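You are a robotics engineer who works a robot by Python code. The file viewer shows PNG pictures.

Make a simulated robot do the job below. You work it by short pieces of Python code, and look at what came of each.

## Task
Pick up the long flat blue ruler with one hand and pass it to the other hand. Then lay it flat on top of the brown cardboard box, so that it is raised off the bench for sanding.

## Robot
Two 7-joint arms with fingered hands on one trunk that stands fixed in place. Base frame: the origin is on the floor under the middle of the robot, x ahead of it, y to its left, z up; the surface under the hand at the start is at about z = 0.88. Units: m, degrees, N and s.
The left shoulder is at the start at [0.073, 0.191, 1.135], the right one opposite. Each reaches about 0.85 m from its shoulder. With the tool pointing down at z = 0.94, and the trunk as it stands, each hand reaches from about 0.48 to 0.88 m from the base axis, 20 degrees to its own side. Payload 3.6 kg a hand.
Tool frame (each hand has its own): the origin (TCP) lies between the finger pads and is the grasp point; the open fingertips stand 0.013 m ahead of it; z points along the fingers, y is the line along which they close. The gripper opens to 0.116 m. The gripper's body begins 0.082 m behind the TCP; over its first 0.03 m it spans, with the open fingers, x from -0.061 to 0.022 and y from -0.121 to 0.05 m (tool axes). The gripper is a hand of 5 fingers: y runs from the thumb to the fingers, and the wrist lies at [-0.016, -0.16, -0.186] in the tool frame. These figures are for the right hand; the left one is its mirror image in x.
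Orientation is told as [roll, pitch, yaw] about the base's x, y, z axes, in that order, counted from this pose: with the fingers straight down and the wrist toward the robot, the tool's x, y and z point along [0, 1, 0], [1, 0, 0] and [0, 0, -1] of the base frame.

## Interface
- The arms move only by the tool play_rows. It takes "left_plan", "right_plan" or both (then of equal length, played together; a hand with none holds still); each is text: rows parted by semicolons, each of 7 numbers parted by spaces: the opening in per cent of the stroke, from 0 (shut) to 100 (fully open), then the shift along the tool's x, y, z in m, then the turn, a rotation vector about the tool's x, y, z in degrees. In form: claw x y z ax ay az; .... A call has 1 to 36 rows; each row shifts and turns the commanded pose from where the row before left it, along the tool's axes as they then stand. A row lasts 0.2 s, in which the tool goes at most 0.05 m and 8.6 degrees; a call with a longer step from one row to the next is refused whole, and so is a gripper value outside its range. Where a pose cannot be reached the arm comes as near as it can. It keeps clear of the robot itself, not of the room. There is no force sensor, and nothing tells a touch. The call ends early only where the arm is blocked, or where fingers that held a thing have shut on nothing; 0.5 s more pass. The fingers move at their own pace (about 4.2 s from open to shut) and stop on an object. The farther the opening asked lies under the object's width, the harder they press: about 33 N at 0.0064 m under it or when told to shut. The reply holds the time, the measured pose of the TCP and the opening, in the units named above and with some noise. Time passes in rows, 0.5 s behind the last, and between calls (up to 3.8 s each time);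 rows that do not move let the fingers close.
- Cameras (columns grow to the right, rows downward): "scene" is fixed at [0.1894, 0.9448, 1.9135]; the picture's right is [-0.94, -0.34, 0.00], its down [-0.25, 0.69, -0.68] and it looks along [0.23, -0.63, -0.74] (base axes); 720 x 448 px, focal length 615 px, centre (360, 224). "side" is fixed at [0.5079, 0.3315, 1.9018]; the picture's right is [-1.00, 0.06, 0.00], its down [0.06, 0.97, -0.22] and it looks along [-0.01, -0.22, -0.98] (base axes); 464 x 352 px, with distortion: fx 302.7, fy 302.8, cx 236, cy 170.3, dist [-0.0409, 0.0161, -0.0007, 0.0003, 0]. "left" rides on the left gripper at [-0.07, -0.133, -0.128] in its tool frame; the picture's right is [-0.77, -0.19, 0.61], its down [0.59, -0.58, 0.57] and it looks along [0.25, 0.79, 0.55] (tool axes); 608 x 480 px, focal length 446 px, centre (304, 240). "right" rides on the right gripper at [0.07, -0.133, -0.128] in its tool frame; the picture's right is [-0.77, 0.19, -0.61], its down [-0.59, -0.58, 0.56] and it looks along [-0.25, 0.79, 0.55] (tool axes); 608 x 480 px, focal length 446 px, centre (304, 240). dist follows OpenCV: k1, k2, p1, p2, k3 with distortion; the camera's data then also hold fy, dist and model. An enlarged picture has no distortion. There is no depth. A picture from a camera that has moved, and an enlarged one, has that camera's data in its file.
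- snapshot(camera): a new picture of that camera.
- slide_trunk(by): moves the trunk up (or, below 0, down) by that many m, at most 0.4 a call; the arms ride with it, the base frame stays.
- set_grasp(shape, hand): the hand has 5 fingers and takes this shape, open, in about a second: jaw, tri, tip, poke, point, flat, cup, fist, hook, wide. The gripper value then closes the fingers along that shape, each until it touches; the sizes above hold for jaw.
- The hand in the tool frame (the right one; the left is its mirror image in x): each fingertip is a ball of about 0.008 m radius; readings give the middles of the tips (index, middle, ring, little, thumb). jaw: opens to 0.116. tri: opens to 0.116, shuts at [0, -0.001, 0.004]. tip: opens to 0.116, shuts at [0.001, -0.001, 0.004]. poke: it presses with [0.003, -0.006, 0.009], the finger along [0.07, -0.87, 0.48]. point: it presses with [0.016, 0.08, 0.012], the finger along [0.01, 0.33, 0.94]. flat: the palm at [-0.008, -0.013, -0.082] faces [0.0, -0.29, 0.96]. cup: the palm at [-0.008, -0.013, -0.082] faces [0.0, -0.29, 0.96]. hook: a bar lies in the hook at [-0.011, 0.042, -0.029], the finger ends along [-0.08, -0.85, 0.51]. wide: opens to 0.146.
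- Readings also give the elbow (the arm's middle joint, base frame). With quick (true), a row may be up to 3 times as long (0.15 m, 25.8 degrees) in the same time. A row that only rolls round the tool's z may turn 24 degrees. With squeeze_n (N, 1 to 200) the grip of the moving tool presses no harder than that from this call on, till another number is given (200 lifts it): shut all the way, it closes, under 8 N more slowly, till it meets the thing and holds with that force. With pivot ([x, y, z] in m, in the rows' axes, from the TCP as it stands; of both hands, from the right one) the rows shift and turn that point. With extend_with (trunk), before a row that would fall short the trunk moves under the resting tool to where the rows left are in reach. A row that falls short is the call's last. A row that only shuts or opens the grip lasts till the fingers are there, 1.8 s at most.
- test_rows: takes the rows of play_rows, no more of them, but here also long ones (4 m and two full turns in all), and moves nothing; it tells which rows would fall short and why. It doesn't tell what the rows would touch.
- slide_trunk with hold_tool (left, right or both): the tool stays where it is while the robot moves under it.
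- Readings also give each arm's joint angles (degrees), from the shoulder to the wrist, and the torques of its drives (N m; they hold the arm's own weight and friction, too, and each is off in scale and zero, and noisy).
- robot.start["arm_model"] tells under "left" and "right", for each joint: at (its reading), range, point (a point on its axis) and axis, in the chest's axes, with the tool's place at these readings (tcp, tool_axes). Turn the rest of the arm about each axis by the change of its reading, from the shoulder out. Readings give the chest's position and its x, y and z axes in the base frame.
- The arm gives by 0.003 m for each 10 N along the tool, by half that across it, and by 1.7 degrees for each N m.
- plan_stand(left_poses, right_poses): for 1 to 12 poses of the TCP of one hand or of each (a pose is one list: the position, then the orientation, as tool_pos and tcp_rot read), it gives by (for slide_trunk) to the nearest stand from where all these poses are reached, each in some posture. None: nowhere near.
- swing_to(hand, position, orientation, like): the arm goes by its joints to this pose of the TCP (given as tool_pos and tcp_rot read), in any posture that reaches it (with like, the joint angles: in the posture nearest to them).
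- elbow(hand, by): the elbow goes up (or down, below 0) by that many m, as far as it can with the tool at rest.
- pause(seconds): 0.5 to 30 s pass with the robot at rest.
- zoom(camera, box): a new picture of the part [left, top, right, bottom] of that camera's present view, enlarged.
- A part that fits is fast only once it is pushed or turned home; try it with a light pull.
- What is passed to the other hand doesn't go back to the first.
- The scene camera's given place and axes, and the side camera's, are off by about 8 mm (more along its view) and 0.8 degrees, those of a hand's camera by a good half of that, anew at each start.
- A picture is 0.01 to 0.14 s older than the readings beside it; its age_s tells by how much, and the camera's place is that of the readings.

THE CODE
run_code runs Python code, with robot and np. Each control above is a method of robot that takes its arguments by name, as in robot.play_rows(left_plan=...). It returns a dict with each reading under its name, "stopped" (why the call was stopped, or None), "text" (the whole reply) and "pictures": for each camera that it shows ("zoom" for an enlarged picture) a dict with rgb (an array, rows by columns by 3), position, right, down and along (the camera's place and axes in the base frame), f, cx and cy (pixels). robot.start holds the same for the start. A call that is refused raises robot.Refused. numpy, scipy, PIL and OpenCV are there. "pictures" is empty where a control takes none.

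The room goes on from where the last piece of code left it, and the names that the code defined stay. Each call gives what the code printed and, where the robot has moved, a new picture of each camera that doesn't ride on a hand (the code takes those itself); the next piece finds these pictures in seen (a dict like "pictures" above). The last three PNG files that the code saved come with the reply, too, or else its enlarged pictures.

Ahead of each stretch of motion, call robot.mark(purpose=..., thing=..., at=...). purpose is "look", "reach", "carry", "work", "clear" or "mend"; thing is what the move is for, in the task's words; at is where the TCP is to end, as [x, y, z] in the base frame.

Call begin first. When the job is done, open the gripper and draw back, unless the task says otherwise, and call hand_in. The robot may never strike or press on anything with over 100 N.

Request:
begin()

```text
The code runs in /workdir/runs/start0.
time_s: 0.0
left_tool_pos: [0.4789, 0.2769, 1.0902]
left_tcp_rot: [0.1, 0.0, -0.1]
left_finger_gap: 0.1159
left_shape: jaw
left_fingertips: [[-0.0084, 0.066, 0.0047], [0.0108, 0.0659, 0.005], [0.0273, 0.066, 0.0001], [0.0437, 0.0654, -0.0201], [0.0002, -0.067, 0.004]]
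left_joint angles: [38.7, 74.0, 11.5, 131.3, 68.4, -98.6, 45.0]
left_joint torques: [13.02, 12.3, 8.93, -0.74, -0.91, 1.39, -0.02]
left_elbow: [0.1948, 0.4759, 1.0923]
right_tool_pos: [0.5939, -0.0682, 1.0923]
right_tcp_rot: [0.0, 0.0, 0.0]
right_finger_gap: 0.116
right_shape: jaw
right_fingertips: [[0.0099, 0.0664, 0.005], [-0.0101, 0.0658, 0.0053], [-0.0273, 0.0664, 0.0002], [-0.0438, 0.0659, -0.0206], [-0.0006, -0.067, 0.0036]]
right_joint angles: [83.4, 48.3, -39.7, 110.6, 49.1, -101.2, 63.0]
right_joint torques: [16.7, 5.37, 5.14, 1.01, -0.95, 0.67, 0.16]
right_elbow: [0.3626, -0.329, 1.1438]
trunk travel left (down, up): [-0.327, 0.435]
chest position: [0.0417, 0.0019, 1.134]
chest axes: [[0.9909, -0.0002, -0.135], [0.0002, 1.0, -0.0002], [0.135, 0.0001, 0.9909]]
at 0 s; pictures: scene, side
```

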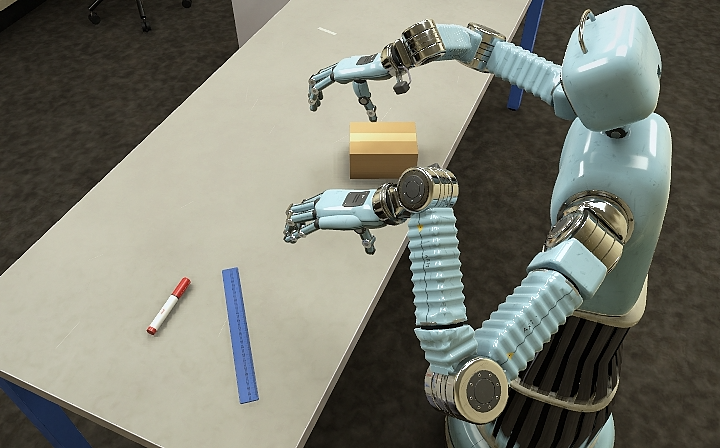

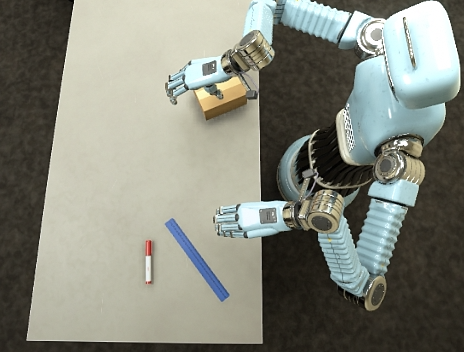

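```python
print(robot.start.keys())
print(robot.start['arm_model'])
for k,p in robot.start['pictures'].items():
    print(k,{a:b for a,b in p.items() if a!='rgb'})
z1=robot.zoom(camera='scene',box=[160,250,320,420])
z2=robot.zoom(camera='side',box=[140,205,250,315])
z3=robot.zoom(camera='scene',box=[330,100,440,200])
for z in (z1,z2,z3):
    p=z['pictures']['zoom'];print(p['rgb'].shape,{a:b for a,b in p.items() if a!='rgb'})
```

```text
dict_keys(['stopped', 'text', 'time_s', 'left_tool_pos', 'left_tcp_rot', 'left_finger_gap', 'left_shape', 'left_fingertips', 'left_joint angles', 'left_joint torques', 'left_elbow', 'right_tool_pos', 'right_tcp_rot', 'right_finger_gap', 'right_shape', 'right_fingertips', 'right_joint angles', 'right_joint torques', 'right_elbow', 'trunk travel left (down, up)', 'chest position', 'chest axes', 'pictures', 'arm_model'])
{'left': {'at': [38.69, 74.05, 11.48, 131.34, 68.37, -98.61, 44.96], 'range': [[-66.0, 170.0], [-23.0, 147.0], [-147.0, 147.0], [2.0, 144.0], [-164.0, 164.0], [-115.0, 115.0], [-172.0, 172.0]], 'point': [[0.0196, 0.1244, 0.0001], [0.0321, 0.1911, 0.0043], [0.0641, 0.2778, -0.0106], [0.158, 0.4767, -0.0239], [0.2031, 0.4303, 0.0479], [0.256, 0.2936, 0.1777], [0.3015, 0.2936, 0.1468]], 'axis': [[0.0001, -0.9553, -0.2957], [0.7803, -0.1848, 0.5975], [-0.3418, -0.9261, 0.16], [0.6686, -0.3592, -0.6511], [-0.2701, 0.6985, -0.6627], [-0.3976, -0.7078, -0.584], [-0.8266, 0.0, 0.5628]], 'slides': [False, False, False, False, False, False, False], 'tcp': [0.4398, 0.2774, 0.0147], 'tool_axes': [[-0.0001, 1.0, -0.0001], [0.9909, 0.0001, 0.1349], [0.1349, -0.0001, -0.9909]]}, 'right': {'at': [83.4, 48.34, -39.72, 110.63, 49.13, -101.18, 62.99], 'range': [[-66.0, 170.0], [-23.0, 147.0], [-147.0, 147.0], [2.0, 144.0], [-164.0, 164.0], [-115.0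, 115.0], [-172.0, 172.0]], 'point': [[0.0196, -0.1248, 0.0001], [0.0395, -0.1875, 0.0171], [0.1191, -0.2365, 0.0226], [0.3169, -0.3293, 0.051], [0.3527, -0.2555, 0.1021], [0.3704, -0.0843, 0.1956], [0.4159, -0.0843, 0.1646]], 'axis': [[-0.0001, -0.9554, 0.2954], [-0.1145, -0.2934, -0.9491], [0.8501, -0.5232, 0.0591], [-0.3221, -0.428, 0.8444], [0.0903, 0.8741, 0.4774], [0.5019, -0.4539, 0.7362], [0.8264, 0.0004, -0.5631]], 'slides': [False, False, False, False, False, False, False], 'tcp': [0.5541, -0.068, 0.0325], 'tool_axes': [[-0.0005, 1.0, 0.0], [0.9909, 0.0005, 0.1345], [0.1345, 0.0, -0.9909]]}}
scene {'position': array([0.1894, 0.9448, 1.9135]), 'right': array([-0.9389, -0.3442,  0.    ]), 'down': array([-0.2536,  0.6917, -0.6762]), 'along': array([ 0.2328, -0.6349, -0.7367]), 'f': 615.4, 'cx': 360.0, 'cy': 224.0, 'age_s': 0.065}
right {'position': array([0.4601, 0.0025, 1.2209]), 'right': array([ 0.188 , -0.7694,  0.6104]), 'down': array([-0.5777, -0.5893, -0.5648]), 'along': array([ 0.7943, -0.2465, -0.5553]), 'f': 445.6, 'cx': 304.0, 'cy': 240.0, 'age_s': 0.024}
left {'position': array([0.3462, 0.2087, 1.2179]), 'right': array([-0.1876, -0.7688, -0.6113]), 'down': array([-0.5775,  0.5897, -0.5645]), 'along': array([ 0.7945,  0.2471, -0.5547]), 'f': 445.6, 'cx': 304.0, 'cy': 240.0, 'age_s': 0.023}
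side {'position': array([0.5079, 0.3315, 1.9018]), 'right': array([-0.9982,  0.0602,  0.    ]), 'down': array([ 0.0588,  0.9743, -0.2173]), 'along': array([-0.0131, -0.2169, -0.9761]), 'f': 302.7, 'cx': 236.0, 'cy': 170.3, 'fy': 302.8, 'dist': array([-0.0409,  0.0161, -0.0007,  0.0003,  0.    ]), 'model': 'radial', 'age_s': 0.058}
(448, 720, 3) {'position': array([0.1894, 0.9448, 1.9135]), 'right': array([-0.9389, -0.3442,  0.    ]), 'down': array([-0.2536,  0.6917, -0.6762]), 'along': array([ 0.2328, -0.6349, -0.7367]), 'f': 1621.9, 'cx': 676.2, 'cy': -68.5, 'age_s': 0.065}
(354, 464, 3) {'position': array([0.5079, 0.3315, 1.9018]), 'right': array([-0.9982,  0.0602,  0.    ]), 'down': array([ 0.0588,  0.9743, -0.2173]), 'along': array([-0.0131, -0.2169, -0.9761]), 'f': 958.3, 'cx': 363.5, 'cy': -109.9, 'age_s': 0.058}
(448, 720, 3) {'position': array([0.1894, 0.9448, 1.9135]), 'right': array([-0.9389, -0.3442,  0.    ]), 'down': array([-0.2536,  0.6917, -0.6762]), 'along': array([ 0.2328, -0.6349, -0.7367]), 'f': 2757.1, 'cx': 248.0, 'cy': 555.5, 'age_s': 0.065}
at 0 s; pictures: 002_zoom.png, 003_zoom.png, 004_zoom.png
```

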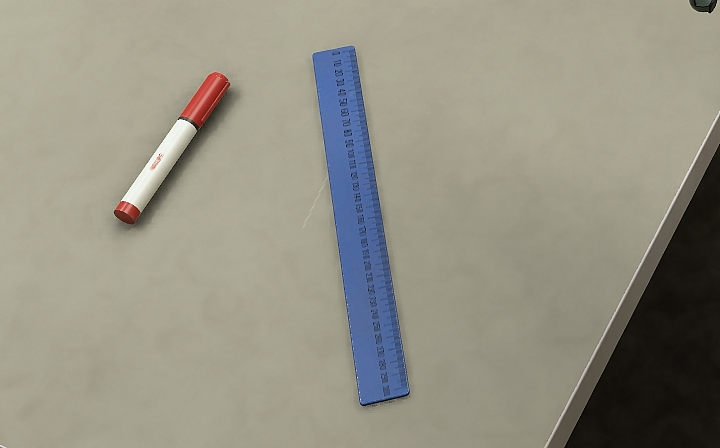

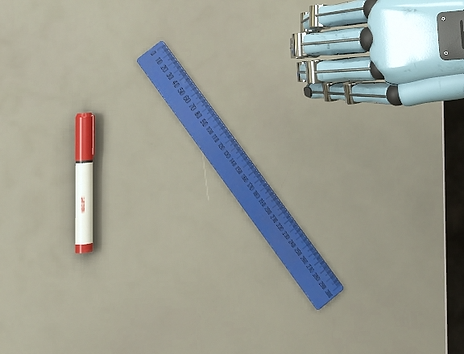

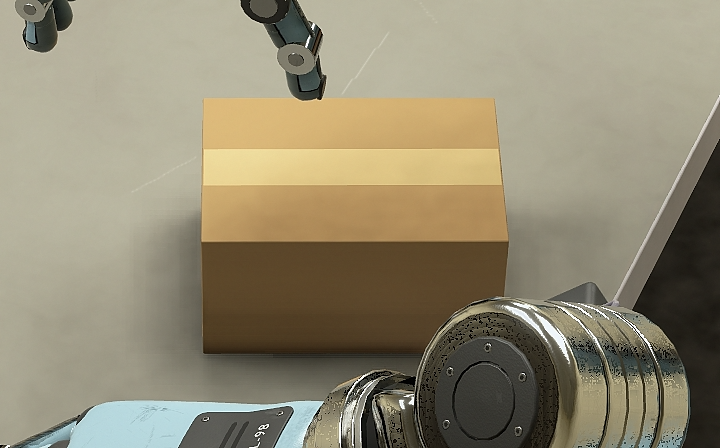

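```python
from PIL import Image
z4=robot.zoom(camera='side',box=[180,65,270,135])
L0=robot.snapshot(camera='left')['pictures']['left']
R0=robot.snapshot(camera='right')['pictures']['right']
Image.fromarray(z4['pictures']['zoom']['rgb']).save('a.png')
Image.fromarray(L0['rgb']).save('b.png')
Image.fromarray(R0['rgb']).save('c.png')
p=z4['pictures']['zoom'];print(p['rgb'].shape,{a:b for a,b in p.items() if a!='rgb'})
```

```text
(354, 464, 3) {'position': array([0.5079, 0.3315, 1.9018]), 'right': array([-0.9982,  0.0602,  0.    ]), 'down': array([ 0.0588,  0.9743, -0.2173]), 'along': array([-0.0131, -0.2169, -0.9761]), 'f': 1520.0, 'cx': 287.6, 'cy': 531.6, 'age_s': 0.058}
at 0 s; pictures: a.png, b.png, c.png
```

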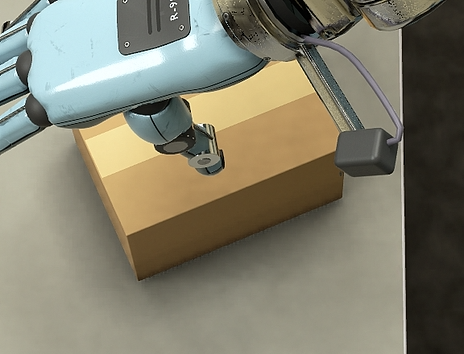

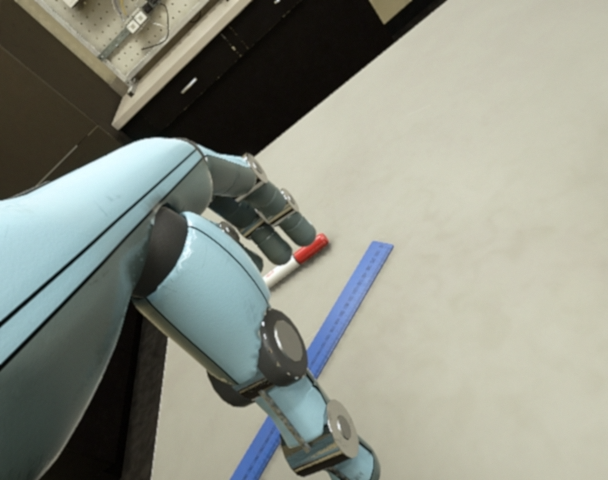

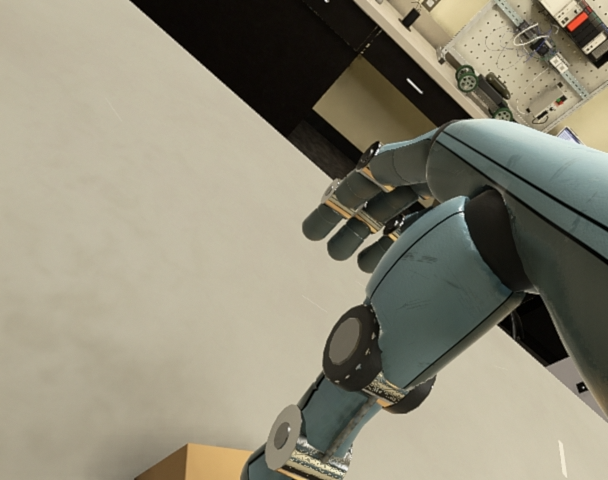

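```python
def ray(p,u,v):
    d=p['along']+p['right']*(u-p['cx'])/p['f']+p['down']*(v-p['cy'])/p.get('fy',p['f'])
    return np.array(p['position']),d/np.linalg.norm(d)
def onz(p,u,v,z):
    o,d=ray(p,u,v);return o+d*(z-o[2])/d[2]
def tri(*rs):
    A=np.zeros((3,3));b=np.zeros(3)
    for o,d in rs:
        M=np.eye(3)-np.outer(d,d);A+=M;b+=M@o
    x=np.linalg.solve(A,b)
    return x,[round(float(np.linalg.norm(np.cross(x-o,d))),4) for o,d in rs]
def proj(p,X):
    d=np.array(X)-p['position'];z=d@p['along']
    return np.array([p['cx']+p['f']*(d@p['right'])/z,p['cy']+p['f']*(d@p['down'])/z])
np.set_printoptions(precision=4,suppress=True)
Z1,Z2,Z3,Z4=[z['pictures']['zoom'] for z in (z1,z2,z3,z4)]
a=[(311.5,53),(354,45),(410,393),(360,404)]
b=[(136,59),(162.5,40),(344,289),(318,310)]
for p,q in zip(a,b):
    print(tri(ray(Z1,*p),ray(Z2,*q)),onz(Z1,*p,.883),onz(Z2,*q,.883))
print(onz(L0,372,241,.883),onz(L0,394.5,245,.883))
print(tri(ray(Z1,*a[0]),ray(Z2,*b[0]),ray(L0,372,241)),tri(ray(Z1,*a[1]),ray(Z2,*b[1]),ray(L0,394.5,245)))
print('box')
print(tri(ray(Z3,201.5,241.5),ray(Z4,127,235)))
print(tri(ray(Z3,203.5,353),ray(Z4,138,280)))
print(tri(ray(Z3,203,98.5),ray(R0,188,443)))
for uv in [(203,98.5),(495,98.5),(508.5,241),(201.5,241.5)]:
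    print(onz(Z3,*uv,.96))
z5=robot.zoom(camera='scene',box=[215,375,285,415])
z6=robot.zoom(camera='scene',box=[200,255,270,295])
z7=robot.zoom(camera='left',box=[330,220,430,300])
```

```text
(array([0.7497, 0.2726, 0.8688]), [0.0036, 0.0036]) [0.7455 0.283  0.883 ] [0.7432 0.2718 0.883 ]
(array([0.7207, 0.2542, 0.8703]), [0.0032, 0.0032]) [0.7172 0.2638 0.883 ] [0.7151 0.2537 0.883 ]
(array([0.541 , 0.5144, 0.8683]), [0.0027, 0.0027]) [0.5385 0.5216 0.883 ] [0.5382 0.5105 0.883 ]
(array([0.569 , 0.5332, 0.8679]), [0.0036, 0.0036]) [0.5668 0.5405 0.883 ] [0.565  0.5285 0.883 ]
[0.7406 0.2763 0.883 ] [0.7127 0.2564 0.883 ]
(array([0.7473, 0.2757, 0.8762]), [0.0034, 0.0051, 0.002]) (array([0.7192, 0.2564, 0.8757]), [0.0031, 0.0041, 0.0014])
box
(array([ 0.592 , -0.0877,  0.9524]), [0.0021, 0.0021])
(array([ 0.5924, -0.0887,  0.8707]), [0.002, 0.002])
(array([ 0.5595, -0.0509,  1.0675]), [0.0208, 0.0208])
[ 0.6323 -0.1908  0.96  ]
[ 0.4805 -0.2465  0.96  ]
[ 0.4395 -0.1341  0.96  ]
[ 0.5905 -0.0783  0.96  ]
at 0 s; pictures: 008_zoom.png, 009_zoom.png, 010_zoom.png
```

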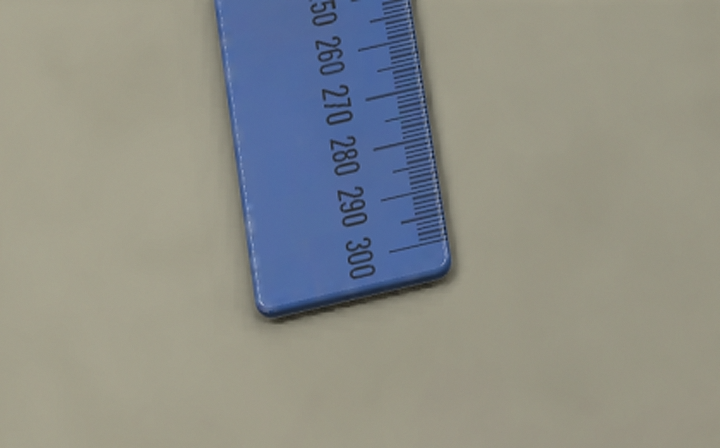

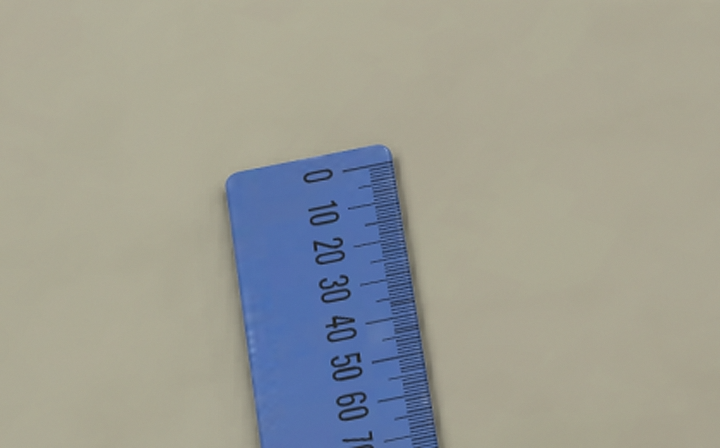

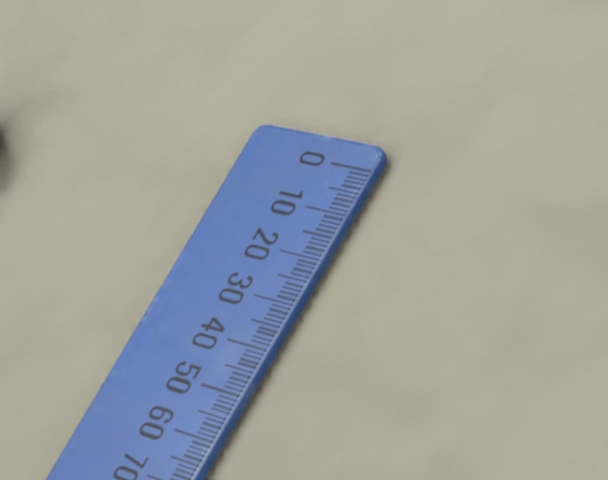

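```python
import cv2
from scipy.spatial.transform import Rotation as Rot, Slerp
Z5,Z6,Z7=[z['pictures']['zoom'] for z in (z5,z6,z7)]
R00=np.array([[0,1,0],[1,0,0],[0,0,-1.]]).T
def Rof(rpy): return Rot.from_euler('xyz',rpy,degrees=True).as_matrix()@R00
def rpyof(R): return Rot.from_matrix(R@R00.T).as_euler('xyz',degrees=True)
def pose(r,h): return np.array(r[h+'_tool_pos']),Rof(r[h+'_tcp_rot'])
def tips(r,h):
    p,R=pose(r,h);return np.array(r[h+'_fingertips'])@R.T+p
def overlay(P,pts,name,rad=0.008,sc=1):
    im=np.ascontiguousarray(P['rgb']).copy()
    if sc!=1: im=cv2.resize(im,None,fx=sc,fy=sc,interpolation=cv2.INTER_CUBIC)
    for X in pts:
        u=proj(P,X)*sc;d=(X-P['position'])@P['along']
        cv2.circle(im,(int(u[0]*16),int(u[1]*16)),int(16*sc*P['f']*rad/d),(255,0,0),1,cv2.LINE_AA,4)
    Image.fromarray(im).save(name)
S=robot.start
print(z7.keys())
A1=robot.zoom(camera='scene',box=[270,190,390,265])['pictures']['zoom']
A2=robot.zoom(camera='scene',box=[285,60,405,135])['pictures']['zoom']
A3=robot.zoom(camera='left',box=[215,180,335,275])['pictures']['zoom']
overlay(A1,tips(S,'left'),'a.png');overlay(A2,tips(S,'right'),'b.png');overlay(A3,tips(S,'left'),'c.png')
for P,h in((A1,'left'),(A2,'right'),(A3,'left')): print([proj(P,X).round(1) for X in tips(S,h)])
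```

```text
dict_keys(['stopped', 'text', '6.00 times; it has an f, cx and cy of its own', 'pictures'])
[array([208.5, 209.3]), array([183.3, 254. ]), array([159.2, 281.6]), array([132.7, 275.8]), array([609.9, 342.8])]
[array([186.8, 289. ]), array([209.3, 259.2]), array([224.9, 221.6]), array([240.6, 150.8]), array([538.1, 346.6])]
[array([430.2, 259.4]), array([299.7, 363.5]), array([160.3, 424.4]), array([-77.3, 415. ]), array([ 696. , 1519.4])]
at 0 s; pictures: a.png, b.png, c.png
```

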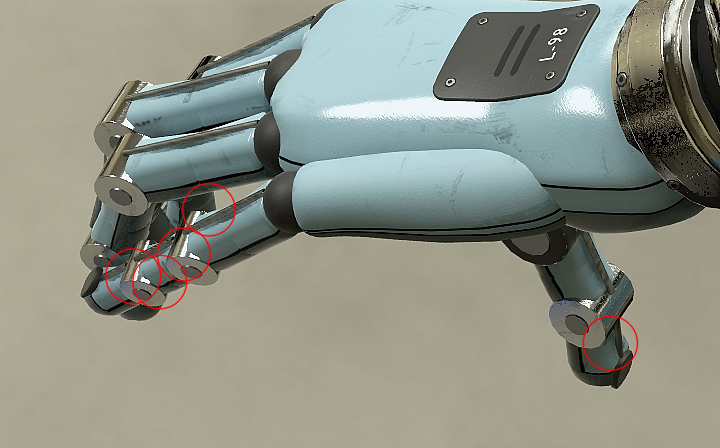

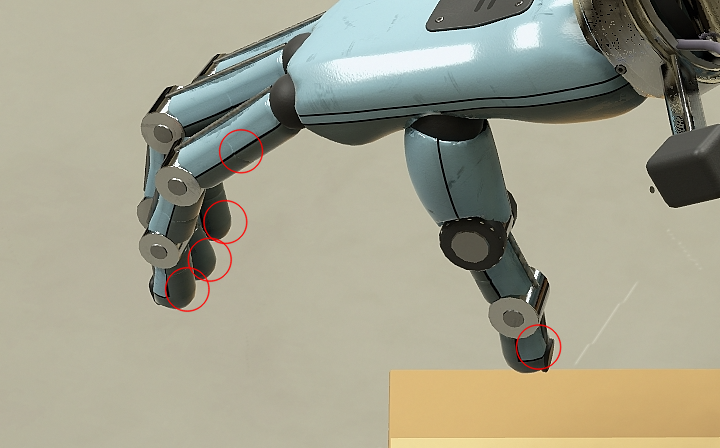

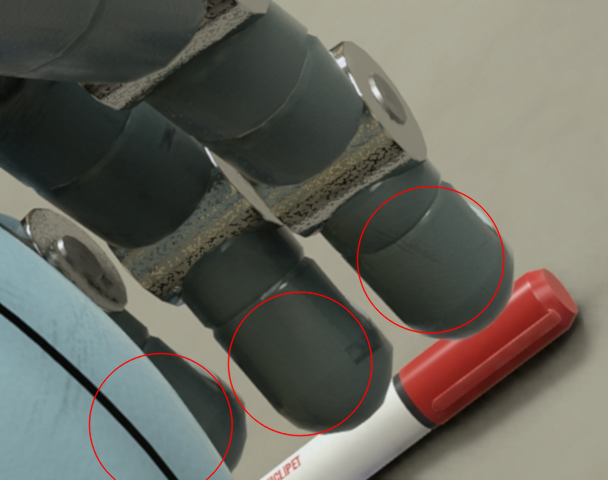

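```python
B1=robot.zoom(camera='side',box=[155,195,235,255])['pictures']['zoom']
B2=robot.zoom(camera='side',box=[180,255,260,315])['pictures']['zoom']
B3=robot.zoom(camera='side',box=[155,65,235,125])['pictures']['zoom']
overlay(B1,tips(S,'left'),'a.png',sc=2);overlay(B2,[],'b.png',sc=2);overlay(B3,tips(S,'right'),'c.png',sc=2)
for P,h in((B1,'left'),(B3,'right')): print([2*proj(P,X).round(1) for X in tips(S,h)])
```

```text
[array([764.4, 229.6]), array([768.8, 313.2]), array([770.8, 385. ]), array([772.8, 456.8]), array([1338.8,  232.8])]
[array([242.4, 455.4]), array([243.6, 382.6]), array([236.2, 310.8]), array([220.6, 210. ]), array([769.2, 384.8])]
at 0 s; pictures: a.png, b.png, c.png
```

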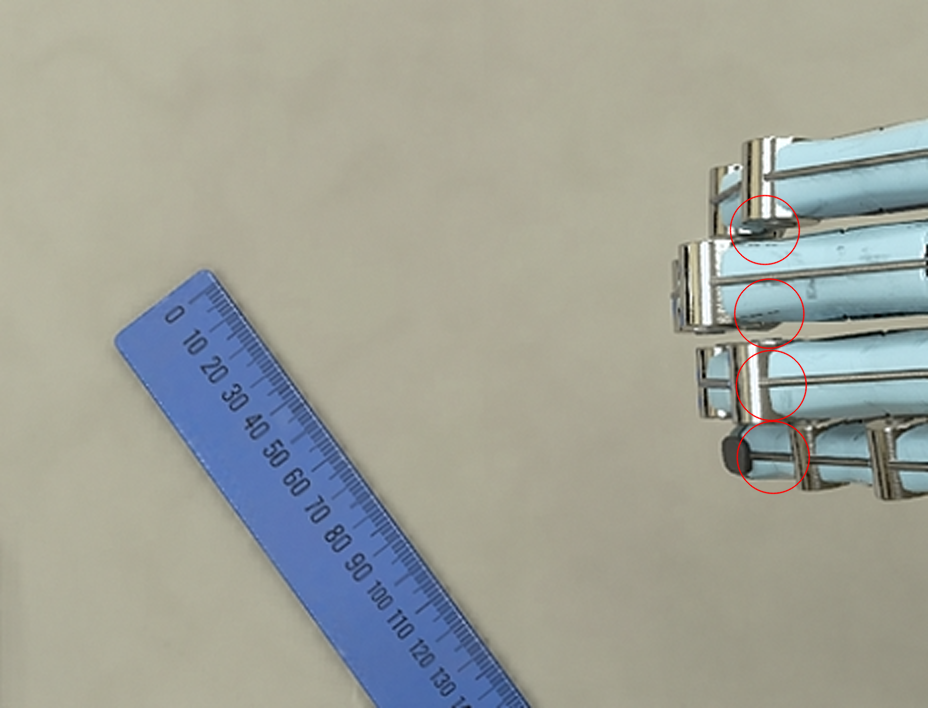

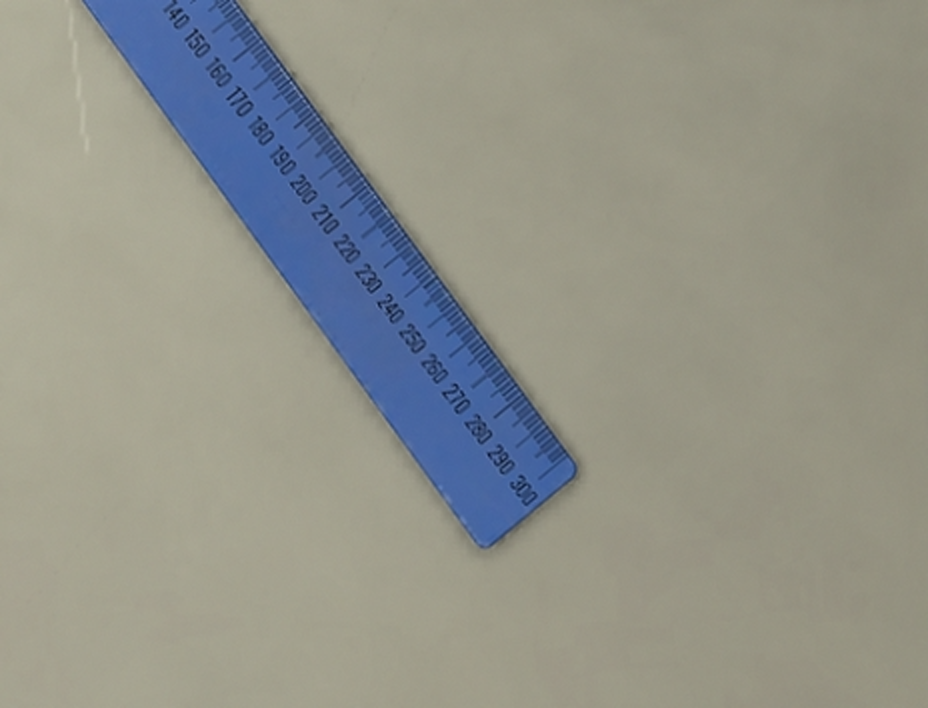

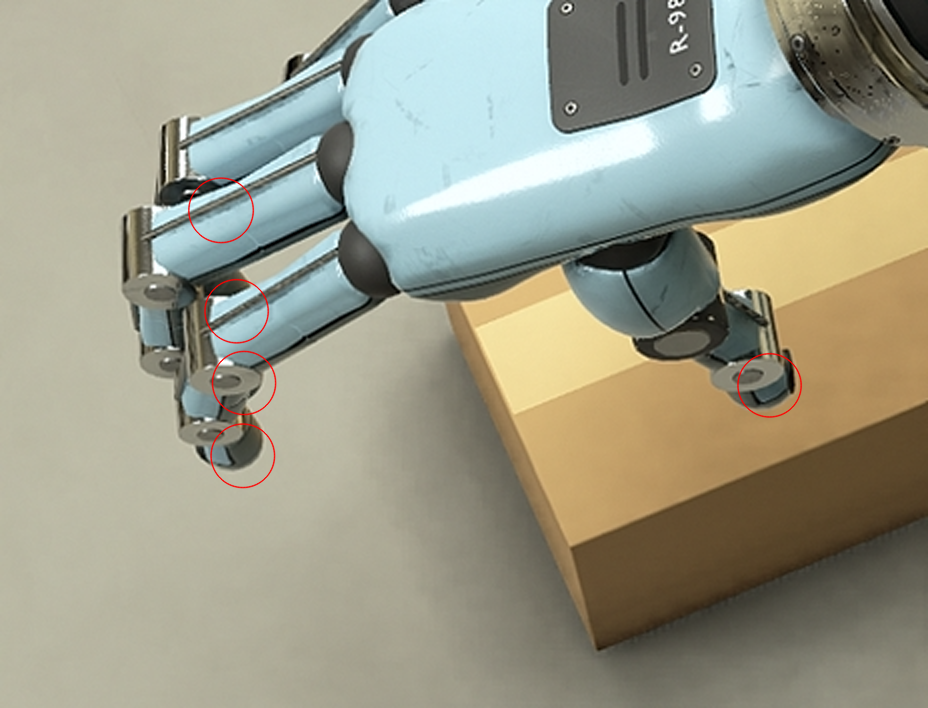

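```python
from scipy.optimize import least_squares
CAMS=['scene','side','left','right']
def corr(P,c):
    M=np.array([P['right'],P['down'],P['along']]).T
    U,_,Vt=np.linalg.svd(M);M=U@Vt
    Q=dict(P);Q['position']=P['position']+M@c[:3]
    M2=M@Rot.from_rotvec(c[3:]).as_matrix()
    Q['right'],Q['down'],Q['along']=M2.T
    return Q
nomR=np.array([[0.009,0.066,0.005],[-0.0102,0.066,0.0047],[-0.0275,0.0665,0],[-0.044,0.066,-0.02],[0,-0.067,0.004]])
nomL=nomR*[-1,1,1]
pl,Rl=pose(S,'left');pr,Rr=pose(S,'right')
TL=nomL@Rl.T+pl;TR=nomR@Rr.T+pr
obs=[('scene',A1,TL[4],594,359,3),('scene',A1,TL[3],112,291,4),('scene',A1,TL[2],138,295,4),
('scene',A2,TR[0],175,288,3),('scene',A2,TR[1],196,258,3),('scene',A2,TR[2],210,220,3),('scene',A2,TR[4],523,351,3),
('left',A3,TL[0],441,266,5),('left',A3,TL[1],320,360,5),('left',A3,TL[2],176,415,8),
('side',B3,TR[0],231/2,440/2,2),('side',B3,TR[4],760/2,377/2,2),('side',B1,TL[3],758/2,451/2,3),
('scene',Z6,('r',0),342.5,171,2),('scene',Z6,('r',50),370,362,2),('scene',Z5,('r',300),389,252,2),
('left',Z7,('r',0),331,163.5,2),('left',Z7,('r',50),202,384,2),
('side',B1,('r',0),190/2,303/2,1.5),('side',B2,('r',300),541/2,479/2,1.5),
('scene',Z3,('b',1,1,1),201.5,241.5,1.5),('scene',Z3,('b',1,1,0),203.5,353,2),('scene',Z3,('b',1,-1,1),203,98.5,1.5),('scene',Z3,('b',-1,-1,1),495,98.5,1.5),('scene',Z3,('b',-1,1,1),508.5,241,1.5),
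('side',B3,('b',1,1,1),570/2,547/2,1.5),('side',B3,('b',1,1,0),597/2,650/2,1.5),('side',Z4,('b',-1,1,0),342,198,2),
('right',R0,('b',1,-1,1),188,443,1.5)]
# x: 24 cam, ruler(x0,y0,ztop,heading,scale), box(cx,cy,yaw,L,W,H)
def point(x,q):
    if isinstance(q,np.ndarray): return q
    r=x[24:29];b=x[29:35]
    if q[0]=='r':
        s=q[1]/1000*r[4];return np.array([r[0]+s*np.cos(r[3]),r[1]+s*np.sin(r[3]),r[2]])
    if q[0]=='b':
        c,s=np.cos(b[2]),np.sin(b[2])
        return np.array([b[0]+c*q[1]*b[3]/2-s*q[2]*b[4]/2,b[1]+s*q[1]*b[3]/2+c*q[2]*b[4]/2,r[2]-0.004+q[3]*b[5]])
def res(x,ss=0.02):
    o=[]
    for cam,P,q,u,v,sg in obs:
        i=CAMS.index(cam);o+=list((proj(corr(P,x[6*i:6*i+6]),point(x,q))-[u,v])/sg)
    for i in range(4):
        k=1 if i<2 else .55
        o+=list(x[6*i:6*i+6]/(k*np.array([.005,.005,.009,.009,.009,.009])))
    o.append((x[28]-1)/ss)
    return np.array(o)
x0=np.r_[np.zeros(24),.725,.265,.88,np.radians(125),1,.536,-.165,.35,.16,.12,.08]
for ss in (0.001,0.03):
    f=least_squares(res,x0,args=(ss,),x_scale=0.01);X=f.x
    sd=np.sqrt(np.diag(np.linalg.inv(f.jac.T@f.jac)))
    print(X[:24].reshape(4,6),X[24:29],np.degrees(X[27]),X[29:],np.degrees(X[31]),sd[24:],f.cost,sep='\n')
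print(f.fun[:2*len(obs)].round(1))
```

```text
[[ 0.0085 -0.0158  0.0114 -0.0107 -0.0036  0.0028]
 [-0.0013 -0.0093  0.0017 -0.0149  0.0043  0.0028]
 [ 0.0012 -0.0011 -0.005  -0.0034 -0.0105  0.0031]
 [ 0.0595  0.0117  0.0129 -0.0096  0.0587 -0.0293]]
[0.7181 0.2697 0.8859 2.1756 0.9996]
124.65473212354723
[ 0.5293 -0.1524  0.3588  0.159   0.1071  0.084 ]
20.560252554157
[0.0009 0.0009 0.0013 0.0021 0.001  0.0008 0.0015 0.005  0.0007 0.0012
 0.0012]
433.96606552512105
[[ 0.0075 -0.0142  0.0151 -0.0092 -0.0029  0.0022]
 [-0.002  -0.0088  0.0026 -0.0142  0.0052  0.002 ]
 [ 0.0014 -0.001  -0.0044 -0.0031 -0.0116  0.0031]
 [ 0.0594  0.0116  0.0131 -0.0094  0.0584 -0.0292]]
[0.7168 0.2698 0.8875 2.1756 0.9952]
124.65255546292613
[ 0.5293 -0.1517  0.3593  0.1585  0.107   0.0835]
20.587673150692996
[0.0013 0.0009 0.0017 0.0021 0.0034 0.0008 0.0015 0.0051 0.0008 0.0012
 0.0013]
433.0558812728896
[ 0.8  0.1 -0.6  0.8 -0.1  0.8 -0.3 -1.  -0.5 -1.3  0.2 -1.2  1.3 -1.6
  1.7 -1.1 -0.4 -0.   0.2  1.  -1.  -1.7 -0.9 -2.3  0.7 -0.3 -0.1 -0.7
  0.8 -0.4 -0.1  0.3  0.5 -1.  -1.3  1.3 -0.3  1.  -0.4 -1.1 -0.4 -2.3
 -0.1  1.2 -0.9  5.2 -0.3  3.7  0.1 -3.6  0.9  1.2  0.8  2.3  0.4  0.2
  7.8  1.8]
at 0 s; pictures: none, as the robot has not moved
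```

```python
for q in [('b',1,1,1),('b',1,-1,1),('b',-1,-1,1),('b',1,1,0)]: print(q,proj(R0,point(X,q)))
obs=obs[:-1]
for ss in (0.001,0.03):
    f=least_squares(res,x0,args=(ss,),x_scale=0.01);X=f.x
    sd=np.sqrt(np.diag(np.linalg.inv(f.jac.T@f.jac)))
    print(X[:24].reshape(4,6),X[24:29],np.degrees(X[27]),X[29:],np.degrees(X[31]),sd[24:],f.cost,sep='\n')
print(f.fun[:2*len(obs)].round(1))
for q in [('b',1,1,1),('b',1,-1,1),('b',-1,-1,1),('b',1,1,0)]: print(q,proj(R0,point(X,q)))
C1=robot.zoom(camera='right',box=[120,380,260,480])['pictures']['zoom']
C2=robot.zoom(camera='right',box=[285,185,405,280])['pictures']['zoom']
overlay(C1,[],'a.png');overlay(C2,TR,'b.png');print([proj(C2,t) for t in TR])
```

```text
('b', 1, 1, 1) [178.3966 440.4149]
('b', 1, -1, 1) [319.9292 458.5393]
('b', -1, -1, 1) [359.7873 819.9035]
('b', 1, 1, 0) [123.0435 478.8369]
[[ 0.0035 -0.0057  0.0148 -0.0018  0.0008 -0.0006]
 [ 0.0013  0.0011  0.0012 -0.0015  0.0012  0.0011]
 [-0.0009 -0.0009 -0.0087 -0.002  -0.0005  0.0009]
 [-0.     -0.      0.      0.     -0.      0.    ]]
[0.7178 0.2667 0.8837 2.1763 1.0001]
124.6918511868457
[ 0.5325 -0.1654  0.3526  0.1597  0.1185  0.0802]
20.202679306512294
[0.0009 0.0009 0.0013 0.0021 0.001  0.0008 0.0016 0.0049 0.0008 0.0013
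 0.0012]
8.877516383309963
[[ 0.0037 -0.0059  0.0143 -0.002   0.0007 -0.0005]
 [ 0.0014  0.001   0.001  -0.0016  0.0011  0.0012]
 [-0.0009 -0.0009 -0.0088 -0.0021 -0.0003  0.0009]
 [ 0.     -0.     -0.     -0.     -0.     -0.    ]]
[0.718  0.2667 0.8834 2.1763 1.0007]
124.6921706541652
[ 0.5325 -0.1655  0.3525  0.1598  0.1185  0.0803]
20.198592328213202
[0.0013 0.0009 0.0018 0.0021 0.0035 0.0009 0.0017 0.0049 0.0008 0.0013
 0.0013]
8.857322187879296
[ 0.7 -0.6 -0.6 -0.1 -0.1  0.  -0.4  0.3 -0.6  0.1  0.1  0.4  1.  -0.1
  0.8 -0.7 -0.9 -0.1  0.   0.8  0.3  0.4 -0.4 -0.   0.5 -0.3 -0.4 -0.2
  0.5 -0.2  0.   0.1  0.4 -0.5 -0.4  0.6 -0.   0.6 -0.4 -0.2 -0.2 -0.1
 -0.3  0.5  0.2  0.  -0.3  0.   0.1  0.2  0.2 -0.5 -0.   0.1  0.2 -0.3]
('b', 1, 1, 1) [186.4646 447.3867]
('b', 1, -1, 1) [335.2753 466.5121]
('b', -1, -1, 1) [378.9276 814.7014]
('b', 1, 1, 0) [133.1686 482.581 ]
[array([128.4245, 245.1645]), array([261.1169, 345.0661]), array([403.6325, 408.6199]), array([638.7373, 400.8631]), array([-121.6555, 1495.8596])]
at 0 s; pictures: a.png, b.png
```

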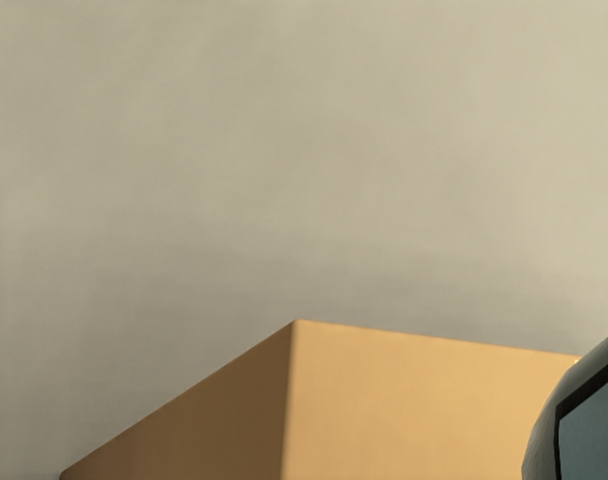

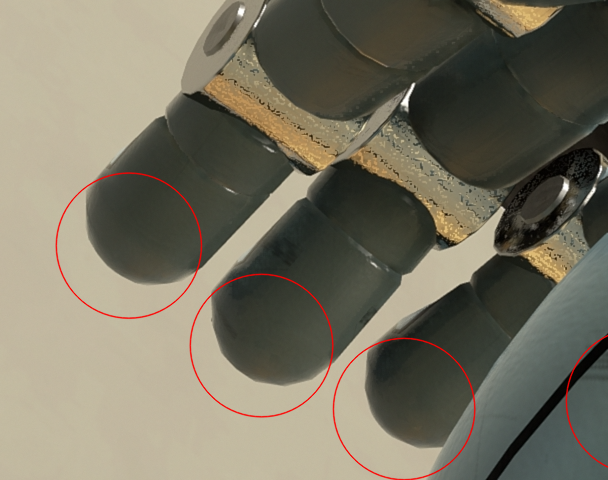

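```python
obs+=[('right',C2,TR[0],158,212,4),('right',C2,TR[1],283,314,4),('right',C2,TR[2],435,378,5),('right',C1,('b',1,1,1),296,320,2),('right',C1,('b',1,1,0),60,473,3)]
f=least_squares(res,X,args=(0.001,),x_scale=0.01);X=f.x
print(X[:24].reshape(4,6),X[24:29],np.degrees(X[27]),X[29:],np.degrees(X[31]),f.cost,sep='\n')
def C(cam,P): 
    i=CAMS.index(cam);return corr(P,X[6*i:6*i+6])
cs=np.array([(onz(C('scene',Z1),*p,X[26])+onz(C('side',Z2),*q,X[26]))/2 for p,q in zip(a,b)])
print(cs,cs.mean(0),np.linalg.norm(cs[0]-cs[1]),np.linalg.norm(cs[2]-cs[3]),np.linalg.norm(cs[1]-cs[2]))
RC=cs.mean(0)
AM=S['arm_model']
def fk(h,q,r=S,allp=False):
    m=AM[h];R=np.eye(3);t=np.zeros(3);pts=[]
    for i in range(7):
        p=np.array(m['point'][i]);ax=np.array(m['axis'][i]);ax/=np.linalg.norm(ax)
        pts.append(R@p+t)
        Ri=Rot.from_rotvec(ax*np.radians(q[i]-m['at'][i])).as_matrix()
        t=t+R@(p-Ri@p);R=R@Ri
    Cc=np.array(r['chest axes']).T;c=np.array(r['chest position'])
    P=Cc@(R@np.array(m['tcp'])+t)+c;Rt=Cc@R@np.array(m['tool_axes']).T
    if allp: return P,Rt,np.array(pts)@Cc.T+c
    return P,Rt
def ik(h,p,R,q0,r=S,w=1e-5):
    rg=np.array(AM[h]['range'])
    def e(q):
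        P,Rt=fk(h,q,r);return np.r_[P-p,0.2*Rot.from_matrix(R.T@Rt).as_rotvec(),w*(q-q0)]
    s=least_squares(e,np.clip(q0,rg[:,0]+1,rg[:,1]-1),bounds=(rg[:,0],rg[:,1]));return s.x,np.linalg.norm(s.fun[:6])
print(fk('left',S['left_joint angles'],allp=True))
for h,lst in (('left',[([RC[0],RC[1],.893],34.7),([.52,.12,1.03],-70),([.52,.05,1.03],-70),([.50,.05,1.03],-90),([.6,.05,1.03],-80),([.58,.15,1.03],0)]),
              ('right',[([.62,.155,1.03],110),([.62,.085,1.03],110),([.61,.05,1.03],90),([.49,.03,1.03],100),([.631,-.129,.967],110),([.434,-.2,.967],110),([.58,-.05,1.03],0),([.565,-.255,.967],20)])):
    for p,y in lst:
        q,e=ik(h,np.array(p),Rof([0,0,y]),np.array(S[h+'_joint angles']))
        print(h,np.round(p,3),y,q.round(0),round(e,4),fk(h,q,allp=True)[2][3])
```

```text
[[ 0.0037 -0.0062  0.0145 -0.0022  0.0007 -0.0003]
 [ 0.001   0.0004  0.0012 -0.0024  0.0017  0.0012]
 [-0.0007 -0.0009 -0.0084 -0.0022 -0.0011  0.0011]
 [-0.0024  0.0028  0.0036 -0.003  -0.001  -0.0034]]
[0.7177 0.2669 0.8839 2.1761 1.    ]
124.68395557247037
[ 0.5323 -0.1649  0.3528  0.1597  0.1186  0.0802]
20.21449167513698
12.249897221668876
[[0.7403 0.2751 0.8839]
 [0.7123 0.2567 0.8839]
 [0.5358 0.5126 0.8839]
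 [0.5633 0.5309 0.8839]] [0.6379 0.3938 0.8839] 0.03356404025705966 0.03302658969588426 0.31083456924821457
(array([0.4796, 0.279 , 1.0892]), array([[-0.0001,  1.0001, -0.0003],
       [ 1.    ,  0.0001, -0.0023],
       [-0.0023, -0.0003, -1.0001]]), array([[0.0612, 0.1263, 1.1314],
       [0.0741, 0.193 , 1.1339],
       [0.1039, 0.2797, 1.1147],
       [0.1953, 0.4785, 1.0887],
       [0.2496, 0.4322, 1.1538],
       [0.3196, 0.2956, 1.2755],
       [0.3605, 0.2955, 1.2387]]))
left [0.638 0.394 0.893] 34.7 [ 40.  56. -17.  96.  22. -84.  58.] 0.0 [0.24   0.4233 1.0008]
left [0.52 0.12 1.03] -70 [ 53.  45.  -2. 103.  88. -95. -22.] 0.0 [0.3008 0.3731 1.0112]
left [0.52 0.05 1.03] -70 [ 58.  40. -10. 106.  83. -91. -14.] 0.0 [0.3244 0.3425 1.0143]
left [0.5  0.05 1.03] -90 [  60.   35.   -7.   96.   91. -102.  -33.] 0.0 [0.339  0.3139 1.0123]
left [0.6  0.05 1.03] -80 [ 69.  32.  -9.  75.  82. -96. -40.] 0.0 [0.365  0.2866 1.0484]
left [0.58 0.15 1.03] 0 [  60.   50.  -22.  120.   41. -101.   51.] 0.0 [0.3153 0.3768 1.0475]
right [0.62  0.155 1.03 ] 110 [106.  10. -69.  11. 136. -86. -84.] 0.0234 [ 0.3808 -0.0894  1.1852]
right [0.62  0.085 1.03 ] 110 [104.  15. -58.  11. 125. -94. -87.] 0.0124 [ 0.3891 -0.122   1.1856]
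right [0.61 0.05 1.03] 90 [ 81.  23. -19.  58.  85. -92. -49.] 0.0 [ 0.3895 -0.2163  1.0879]
right [0.49 0.03 1.03] 100 [ 67.  28. -16.  91.  93. -99. -36.] 0.0 [ 0.3633 -0.265   1.029 ]
right [ 0.631 -0.129  0.967] 110 [  93.   33.  -63.   11.  127. -105. -105.] 0.0137 [ 0.3936 -0.2307  1.153 ]
right [ 0.434 -0.2    0.967] 110 [  45.   49.   -0.   93.  109. -115.  -62.] 0.0 [ 0.2664 -0.3954  0.996 ]
right [ 0.58 -0.05  1.03] 0 [  77.   46.  -44.  117.   43. -100.   69.] 0.0 [ 0.3599 -0.327   1.1059]
right [ 0.565 -0.255  0.967] 20 [ 32.  68.  -6. 115.  65. -68.  17.] 0.0 [ 0.193  -0.4634  1.0391]
at 0 s; pictures: none, as the robot has not moved
```

```python
def scan(h,p,R,q0):
    rg=np.array(AM[h]['range']);out=[]
    for j3 in range(-80,41,15):
        def e(q):
            P,Rt=fk(h,q);return np.r_[P-p,0.2*Rot.from_matrix(R.T@Rt).as_rotvec(),1e-3*(q[2]-j3)]
        s=least_squares(e,q0,bounds=(rg[:,0]-30*np.eye(7)[5],rg[:,1]))
        if np.linalg.norm(s.fun)<1e-3: print('   ',s.x.round(0),fk(h,s.x,allp=True)[2][3])
for h,p,y in [('right',[.429,-.203,.967],110),('right',[.425,-.184,.967],100),('right',[.47,-.0,1.03],100),('left',[.58,.02,1.03],-80),('right',[.47,.05,1.03],100),('left',[.58,.07,1.03],-80),('right',[.47,.04,1.03],110),('left',[.58,.08,1.03],-70),('right',[.637,-.165,.967],90)]:
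    print(h,p,y);scan(h,np.array(p),Rof([0,0,y]),np.array(S[h+'_joint angles']))
def rows_from(poses,p0,R0_,grips):
    out=[];p,R=p0,R0_
    for (pn,Rn),g in zip(poses,grips):
        d=R.T@(pn-p);a_=Rot.from_matrix(R.T@Rn).as_rotvec(degrees=True)
        out.append('%.1f %.5f %.5f %.5f %.3f %.3f %.3f'%(g,*d,*a_));p,R=pn,Rn
    return '; '.join(out)
t=robot.test_rows(right_plan=rows_from([(np.array([.47,.04,1.09]),Rof([0,0,110])),(np.array([.47,.04,1.03]),Rof([0,0,110])),(np.array([.429,-.203,1.02]),Rof([0,0,110])),(np.array([.429,-.203,.967]),Rof([0,0,110])),(np.array([.429,-.203,1.07]),Rof([0,0,110]))],pr,Rr,[100]*5))
print(t)
```

```text
right [0.429, -0.203, 0.967] 110
    [ 84.  85. -80.  96. 149. -77. -92.] [ 0.234  -0.455   1.1991]
    [ 73.  84. -65.  95. 144. -80. -88.] [ 0.2327 -0.4595  1.1744]
    [ 63.  81. -50.  95. 139. -84. -83.] [ 0.2328 -0.4613  1.1455]
    [ 54.  75. -35.  95. 132. -90. -77.] [ 0.235  -0.4584  1.1099]
    [ 47.  67. -20.  94. 124. -98. -71.] [ 0.2414 -0.446   1.0651]
    [  44.   55.   -5.   94.  114. -110.  -65.] [ 0.2548 -0.4157  1.0135]
    [  45.   40.   10.   94.  102. -125.  -59.] [ 0.2771 -0.3616  0.9679]
    [  49.   24.   25.   94.   89. -142.  -56.] [ 0.3046 -0.2913  0.9465]
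right [0.425, -0.184, 0.967] 100
    [ 83.  90. -80. 104. 149. -66. -84.] [ 0.2132 -0.4643  1.2057]
    [ 72.  88. -65. 104. 144. -69. -80.] [ 0.2119 -0.4688  1.1834]
    [ 61.  85. -50. 104. 139. -72. -75.] [ 0.2116 -0.4716  1.1568]
    [ 51.  80. -35. 103. 133. -78. -69.] [ 0.213  -0.4709  1.1224]
    [ 43.  72. -20. 103. 124. -86. -63.] [ 0.2185 -0.4617  1.0757]
    [ 39.  59.  -5. 102. 114. -98. -56.] [ 0.2321 -0.4331  1.016 ]
    [  40.   41.   10.  102.  102. -116.  -50.] [ 0.2574 -0.3736  0.9586]
    [  46.   24.   25.  103.   89. -136.  -48.] [ 0.2898 -0.2922  0.9306]
right [0.47, -0.0, 1.03] 100
    [ 99.  65. -80.  99. 143. -57. -59.] [ 0.3233 -0.3727  1.2229]
    [ 89.  62. -65.  98. 133. -62. -51.] [ 0.3296 -0.3757  1.1835]
    [ 80.  57. -50.  98. 123. -70. -45.] [ 0.3362 -0.3702  1.1396]
    [ 72.  50. -35.  98. 113. -80. -39.] [ 0.343  -0.352   1.0908]
    [ 65.  38. -20.  97. 101. -93. -36.] [ 0.349  -0.3149  1.0403]
    [  62.   24.   -5.   97.   89. -109.  -34.] [ 0.3518 -0.2553  0.9985]
    [  63.    8.   10.   97.   74. -125.  -37.] [ 0.3496 -0.1813  0.9794]
    [  67.   -5.   25.   97.   55. -139.  -46.] [ 0.3431 -0.1109  0.9867]
left [0.58, 0.02, 1.03] -80
    [ 99.  60. -80.  83. 136. -53. -48.] [0.3392 0.3576 1.214 ]
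    [ 90.  58. -65.  83. 124. -59. -42.] [0.3442 0.3598 1.1778]
    [ 82.  53. -50.  82. 113. -67. -37.] [0.3496 0.3539 1.139 ]
    [ 75.  47. -35.  82. 102. -76. -34.] [0.3553 0.3372 1.0982]
    [ 70.  37. -20.  82.  89. -87. -33.] [0.3607 0.3065 1.0586]
    [  67.   26.   -5.   81.   76. -100.  -35.] [0.3646 0.2609 1.0269]
    [  68.   14.   10.   82.   60. -112.  -40.] [0.366  0.2053 1.0107]
    [  71.    3.   25.   82.   42. -122.  -49.] [0.3645 0.1492 1.013 ]
    [  77.   -6.   40.   82.   23. -128.  -60.] [0.361  0.101  1.0304]
right [0.47, 0.05, 1.03] 100
    [101.  58. -80.  97. 140. -53. -53.] [ 0.3456 -0.3403  1.2231]
    [ 91.  55. -65.  97. 128. -60. -45.] [ 0.3526 -0.3425  1.1797]
    [ 82.  50. -50.  96. 117. -69. -39.] [ 0.3586 -0.3343  1.1321]
    [ 74.  41. -35.  96. 106. -80. -34.] [ 0.3628 -0.3114  1.081 ]
    [ 68.  30. -20.  96.  94. -94. -32.] [ 0.3632 -0.2687  1.0313]
    [  65.   15.   -5.   95.   81. -110.  -33.] [ 0.3575 -0.2058  0.9945]
    [  65.    0.   10.   95.   64. -126.  -38.] [ 0.346  -0.1339  0.9822]
    [  69.  -13.   25.   96.   45. -137.  -49.] [ 0.3319 -0.07    0.9938]
    [  76.  -22.   40.   96.   22. -144.  -65.] [ 0.3187 -0.0222  1.0192]
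left [0.58, 0.07, 1.03] -80
    [ 97.  65. -80.  82. 139. -56. -55.] [0.3214 0.3819 1.2134]
    [ 88.  63. -65.  82. 129. -62. -49.] [0.3258 0.3846 1.1802]
    [ 80.  59. -50.  82. 118. -69. -44.] [0.3313 0.3804 1.1441]
    [ 73.  53. -35.  81. 107. -77. -40.] [0.3382 0.3669 1.1054]
    [ 68.  44. -20.  81.  95. -88. -38.] [0.3463 0.3404 1.0664]
    [  66.   33.   -5.   81.   82. -100.  -38.] [0.3548 0.2988 1.033 ]
    [  66.   21.   10.   81.   67. -112.  -42.] [0.3622 0.2453 1.0134]
    [  69.   10.   25.   81.   49. -123.  -49.] [0.3671 0.1885 1.0123]
    [  75.    0.   40.   81.   29. -131.  -61.] [0.3691 0.1376 1.0278]
right [0.47, 0.04, 1.03] 110
    [101.  55. -80.  89. 145. -63. -66.] [ 0.3543 -0.3269  1.2187]
    [ 92.  52. -65.  89. 134. -69. -58.] [ 0.3606 -0.3286  1.1768]
    [ 83.  47. -50.  89. 123. -77. -51.] [ 0.3658 -0.3201  1.1317]
    [ 75.  39. -35.  89. 111. -87. -46.] [ 0.3692 -0.298   1.0847]
    [  70.   28.  -20.   88.   99. -100.  -43.] [ 0.3693 -0.2589  1.0405]
    [  67.   15.   -5.   88.   86. -114.  -42.] [ 0.3646 -0.2033  1.0082]
    [  68.    2.   10.   88.   70. -128.  -46.] [ 0.3552 -0.1402  0.9964]
    [  72.  -10.   25.   88.   51. -140.  -55.] [ 0.3435 -0.0823  1.005 ]
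left [0.58, 0.08, 1.03] -70
    [ 97.  70. -80.  91. 132. -48. -41.] [0.3028 0.4013 1.218 ]
    [ 87.  68. -65.  90. 122. -54. -36.] [0.3074 0.4047 1.1846]
    [ 78.  64. -50.  90. 113. -62. -31.] [0.3133 0.4017 1.1477]
    [ 70.  58. -35.  90. 103. -71. -28.] [0.3211 0.3894 1.1063]
    [ 65.  48. -20.  89.  92. -82. -27.] [0.3309 0.3628 1.0621]
    [ 62.  36.  -5.  89.  79. -96. -28.] [0.3419 0.3174 1.022 ]
    [  62.   22.   10.   89.   64. -110.  -33.] [0.3521 0.2559 0.9975]
    [  66.    9.   25.   89.   46. -122.  -42.] [0.3589 0.19   0.9956]
    [  73.   -1.   40.   90.   26. -129.  -55.] [0.3618 0.1322 1.0136]
right [0.637, -0.165, 0.967] 90
    [ 91.  51. -80.  38. 147. -84. -88.] [ 0.3639 -0.3244  1.1615]
    [ 86.  49. -65.  38. 134. -87. -85.] [ 0.3639 -0.3249  1.1449]
    [ 82.  47. -50.  37. 121. -91. -82.] [ 0.3649 -0.3217  1.1284]
    [ 79.  44. -35.  37. 108. -95. -80.] [ 0.3668 -0.3146  1.1129]
    [  77.   40.  -20.   37.   94. -100.  -79.] [ 0.3696 -0.3036  1.0994]
    [  76.   35.   -5.   37.   79. -105.  -79.] [ 0.3733 -0.2893  1.089 ]
    [  76.   30.   10.   37.   64. -110.  -81.] [ 0.3775 -0.2724  1.0827]
    [  77.   26.   25.   37.   48. -114.  -84.] [ 0.382  -0.2542  1.0813]
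    [  80.   22.   40.   37.   31. -118.  -89.] [ 0.3864 -0.2359  1.0851]
{'stopped': None, 'text': 'every row is in reach\nright fingertips at the last pose, as now bent (base frame): [[0.398, -0.144, 1.065], [0.416, -0.137, 1.065], [0.433, -0.131, 1.07], [0.448, -0.126, 1.09], [0.452, -0.266, 1.066]]', 'every row is in reach': '', 'right fingertips at the last pose, as now bent (base frame)': [[0.398, -0.144, 1.065], [0.416, -0.137, 1.065], [0.433, -0.131, 1.07], [0.448, -0.126, 1.09], [0.452, -0.266, 1.066]], 'pictures': {}}
at 0 s; pictures: scene, side
```

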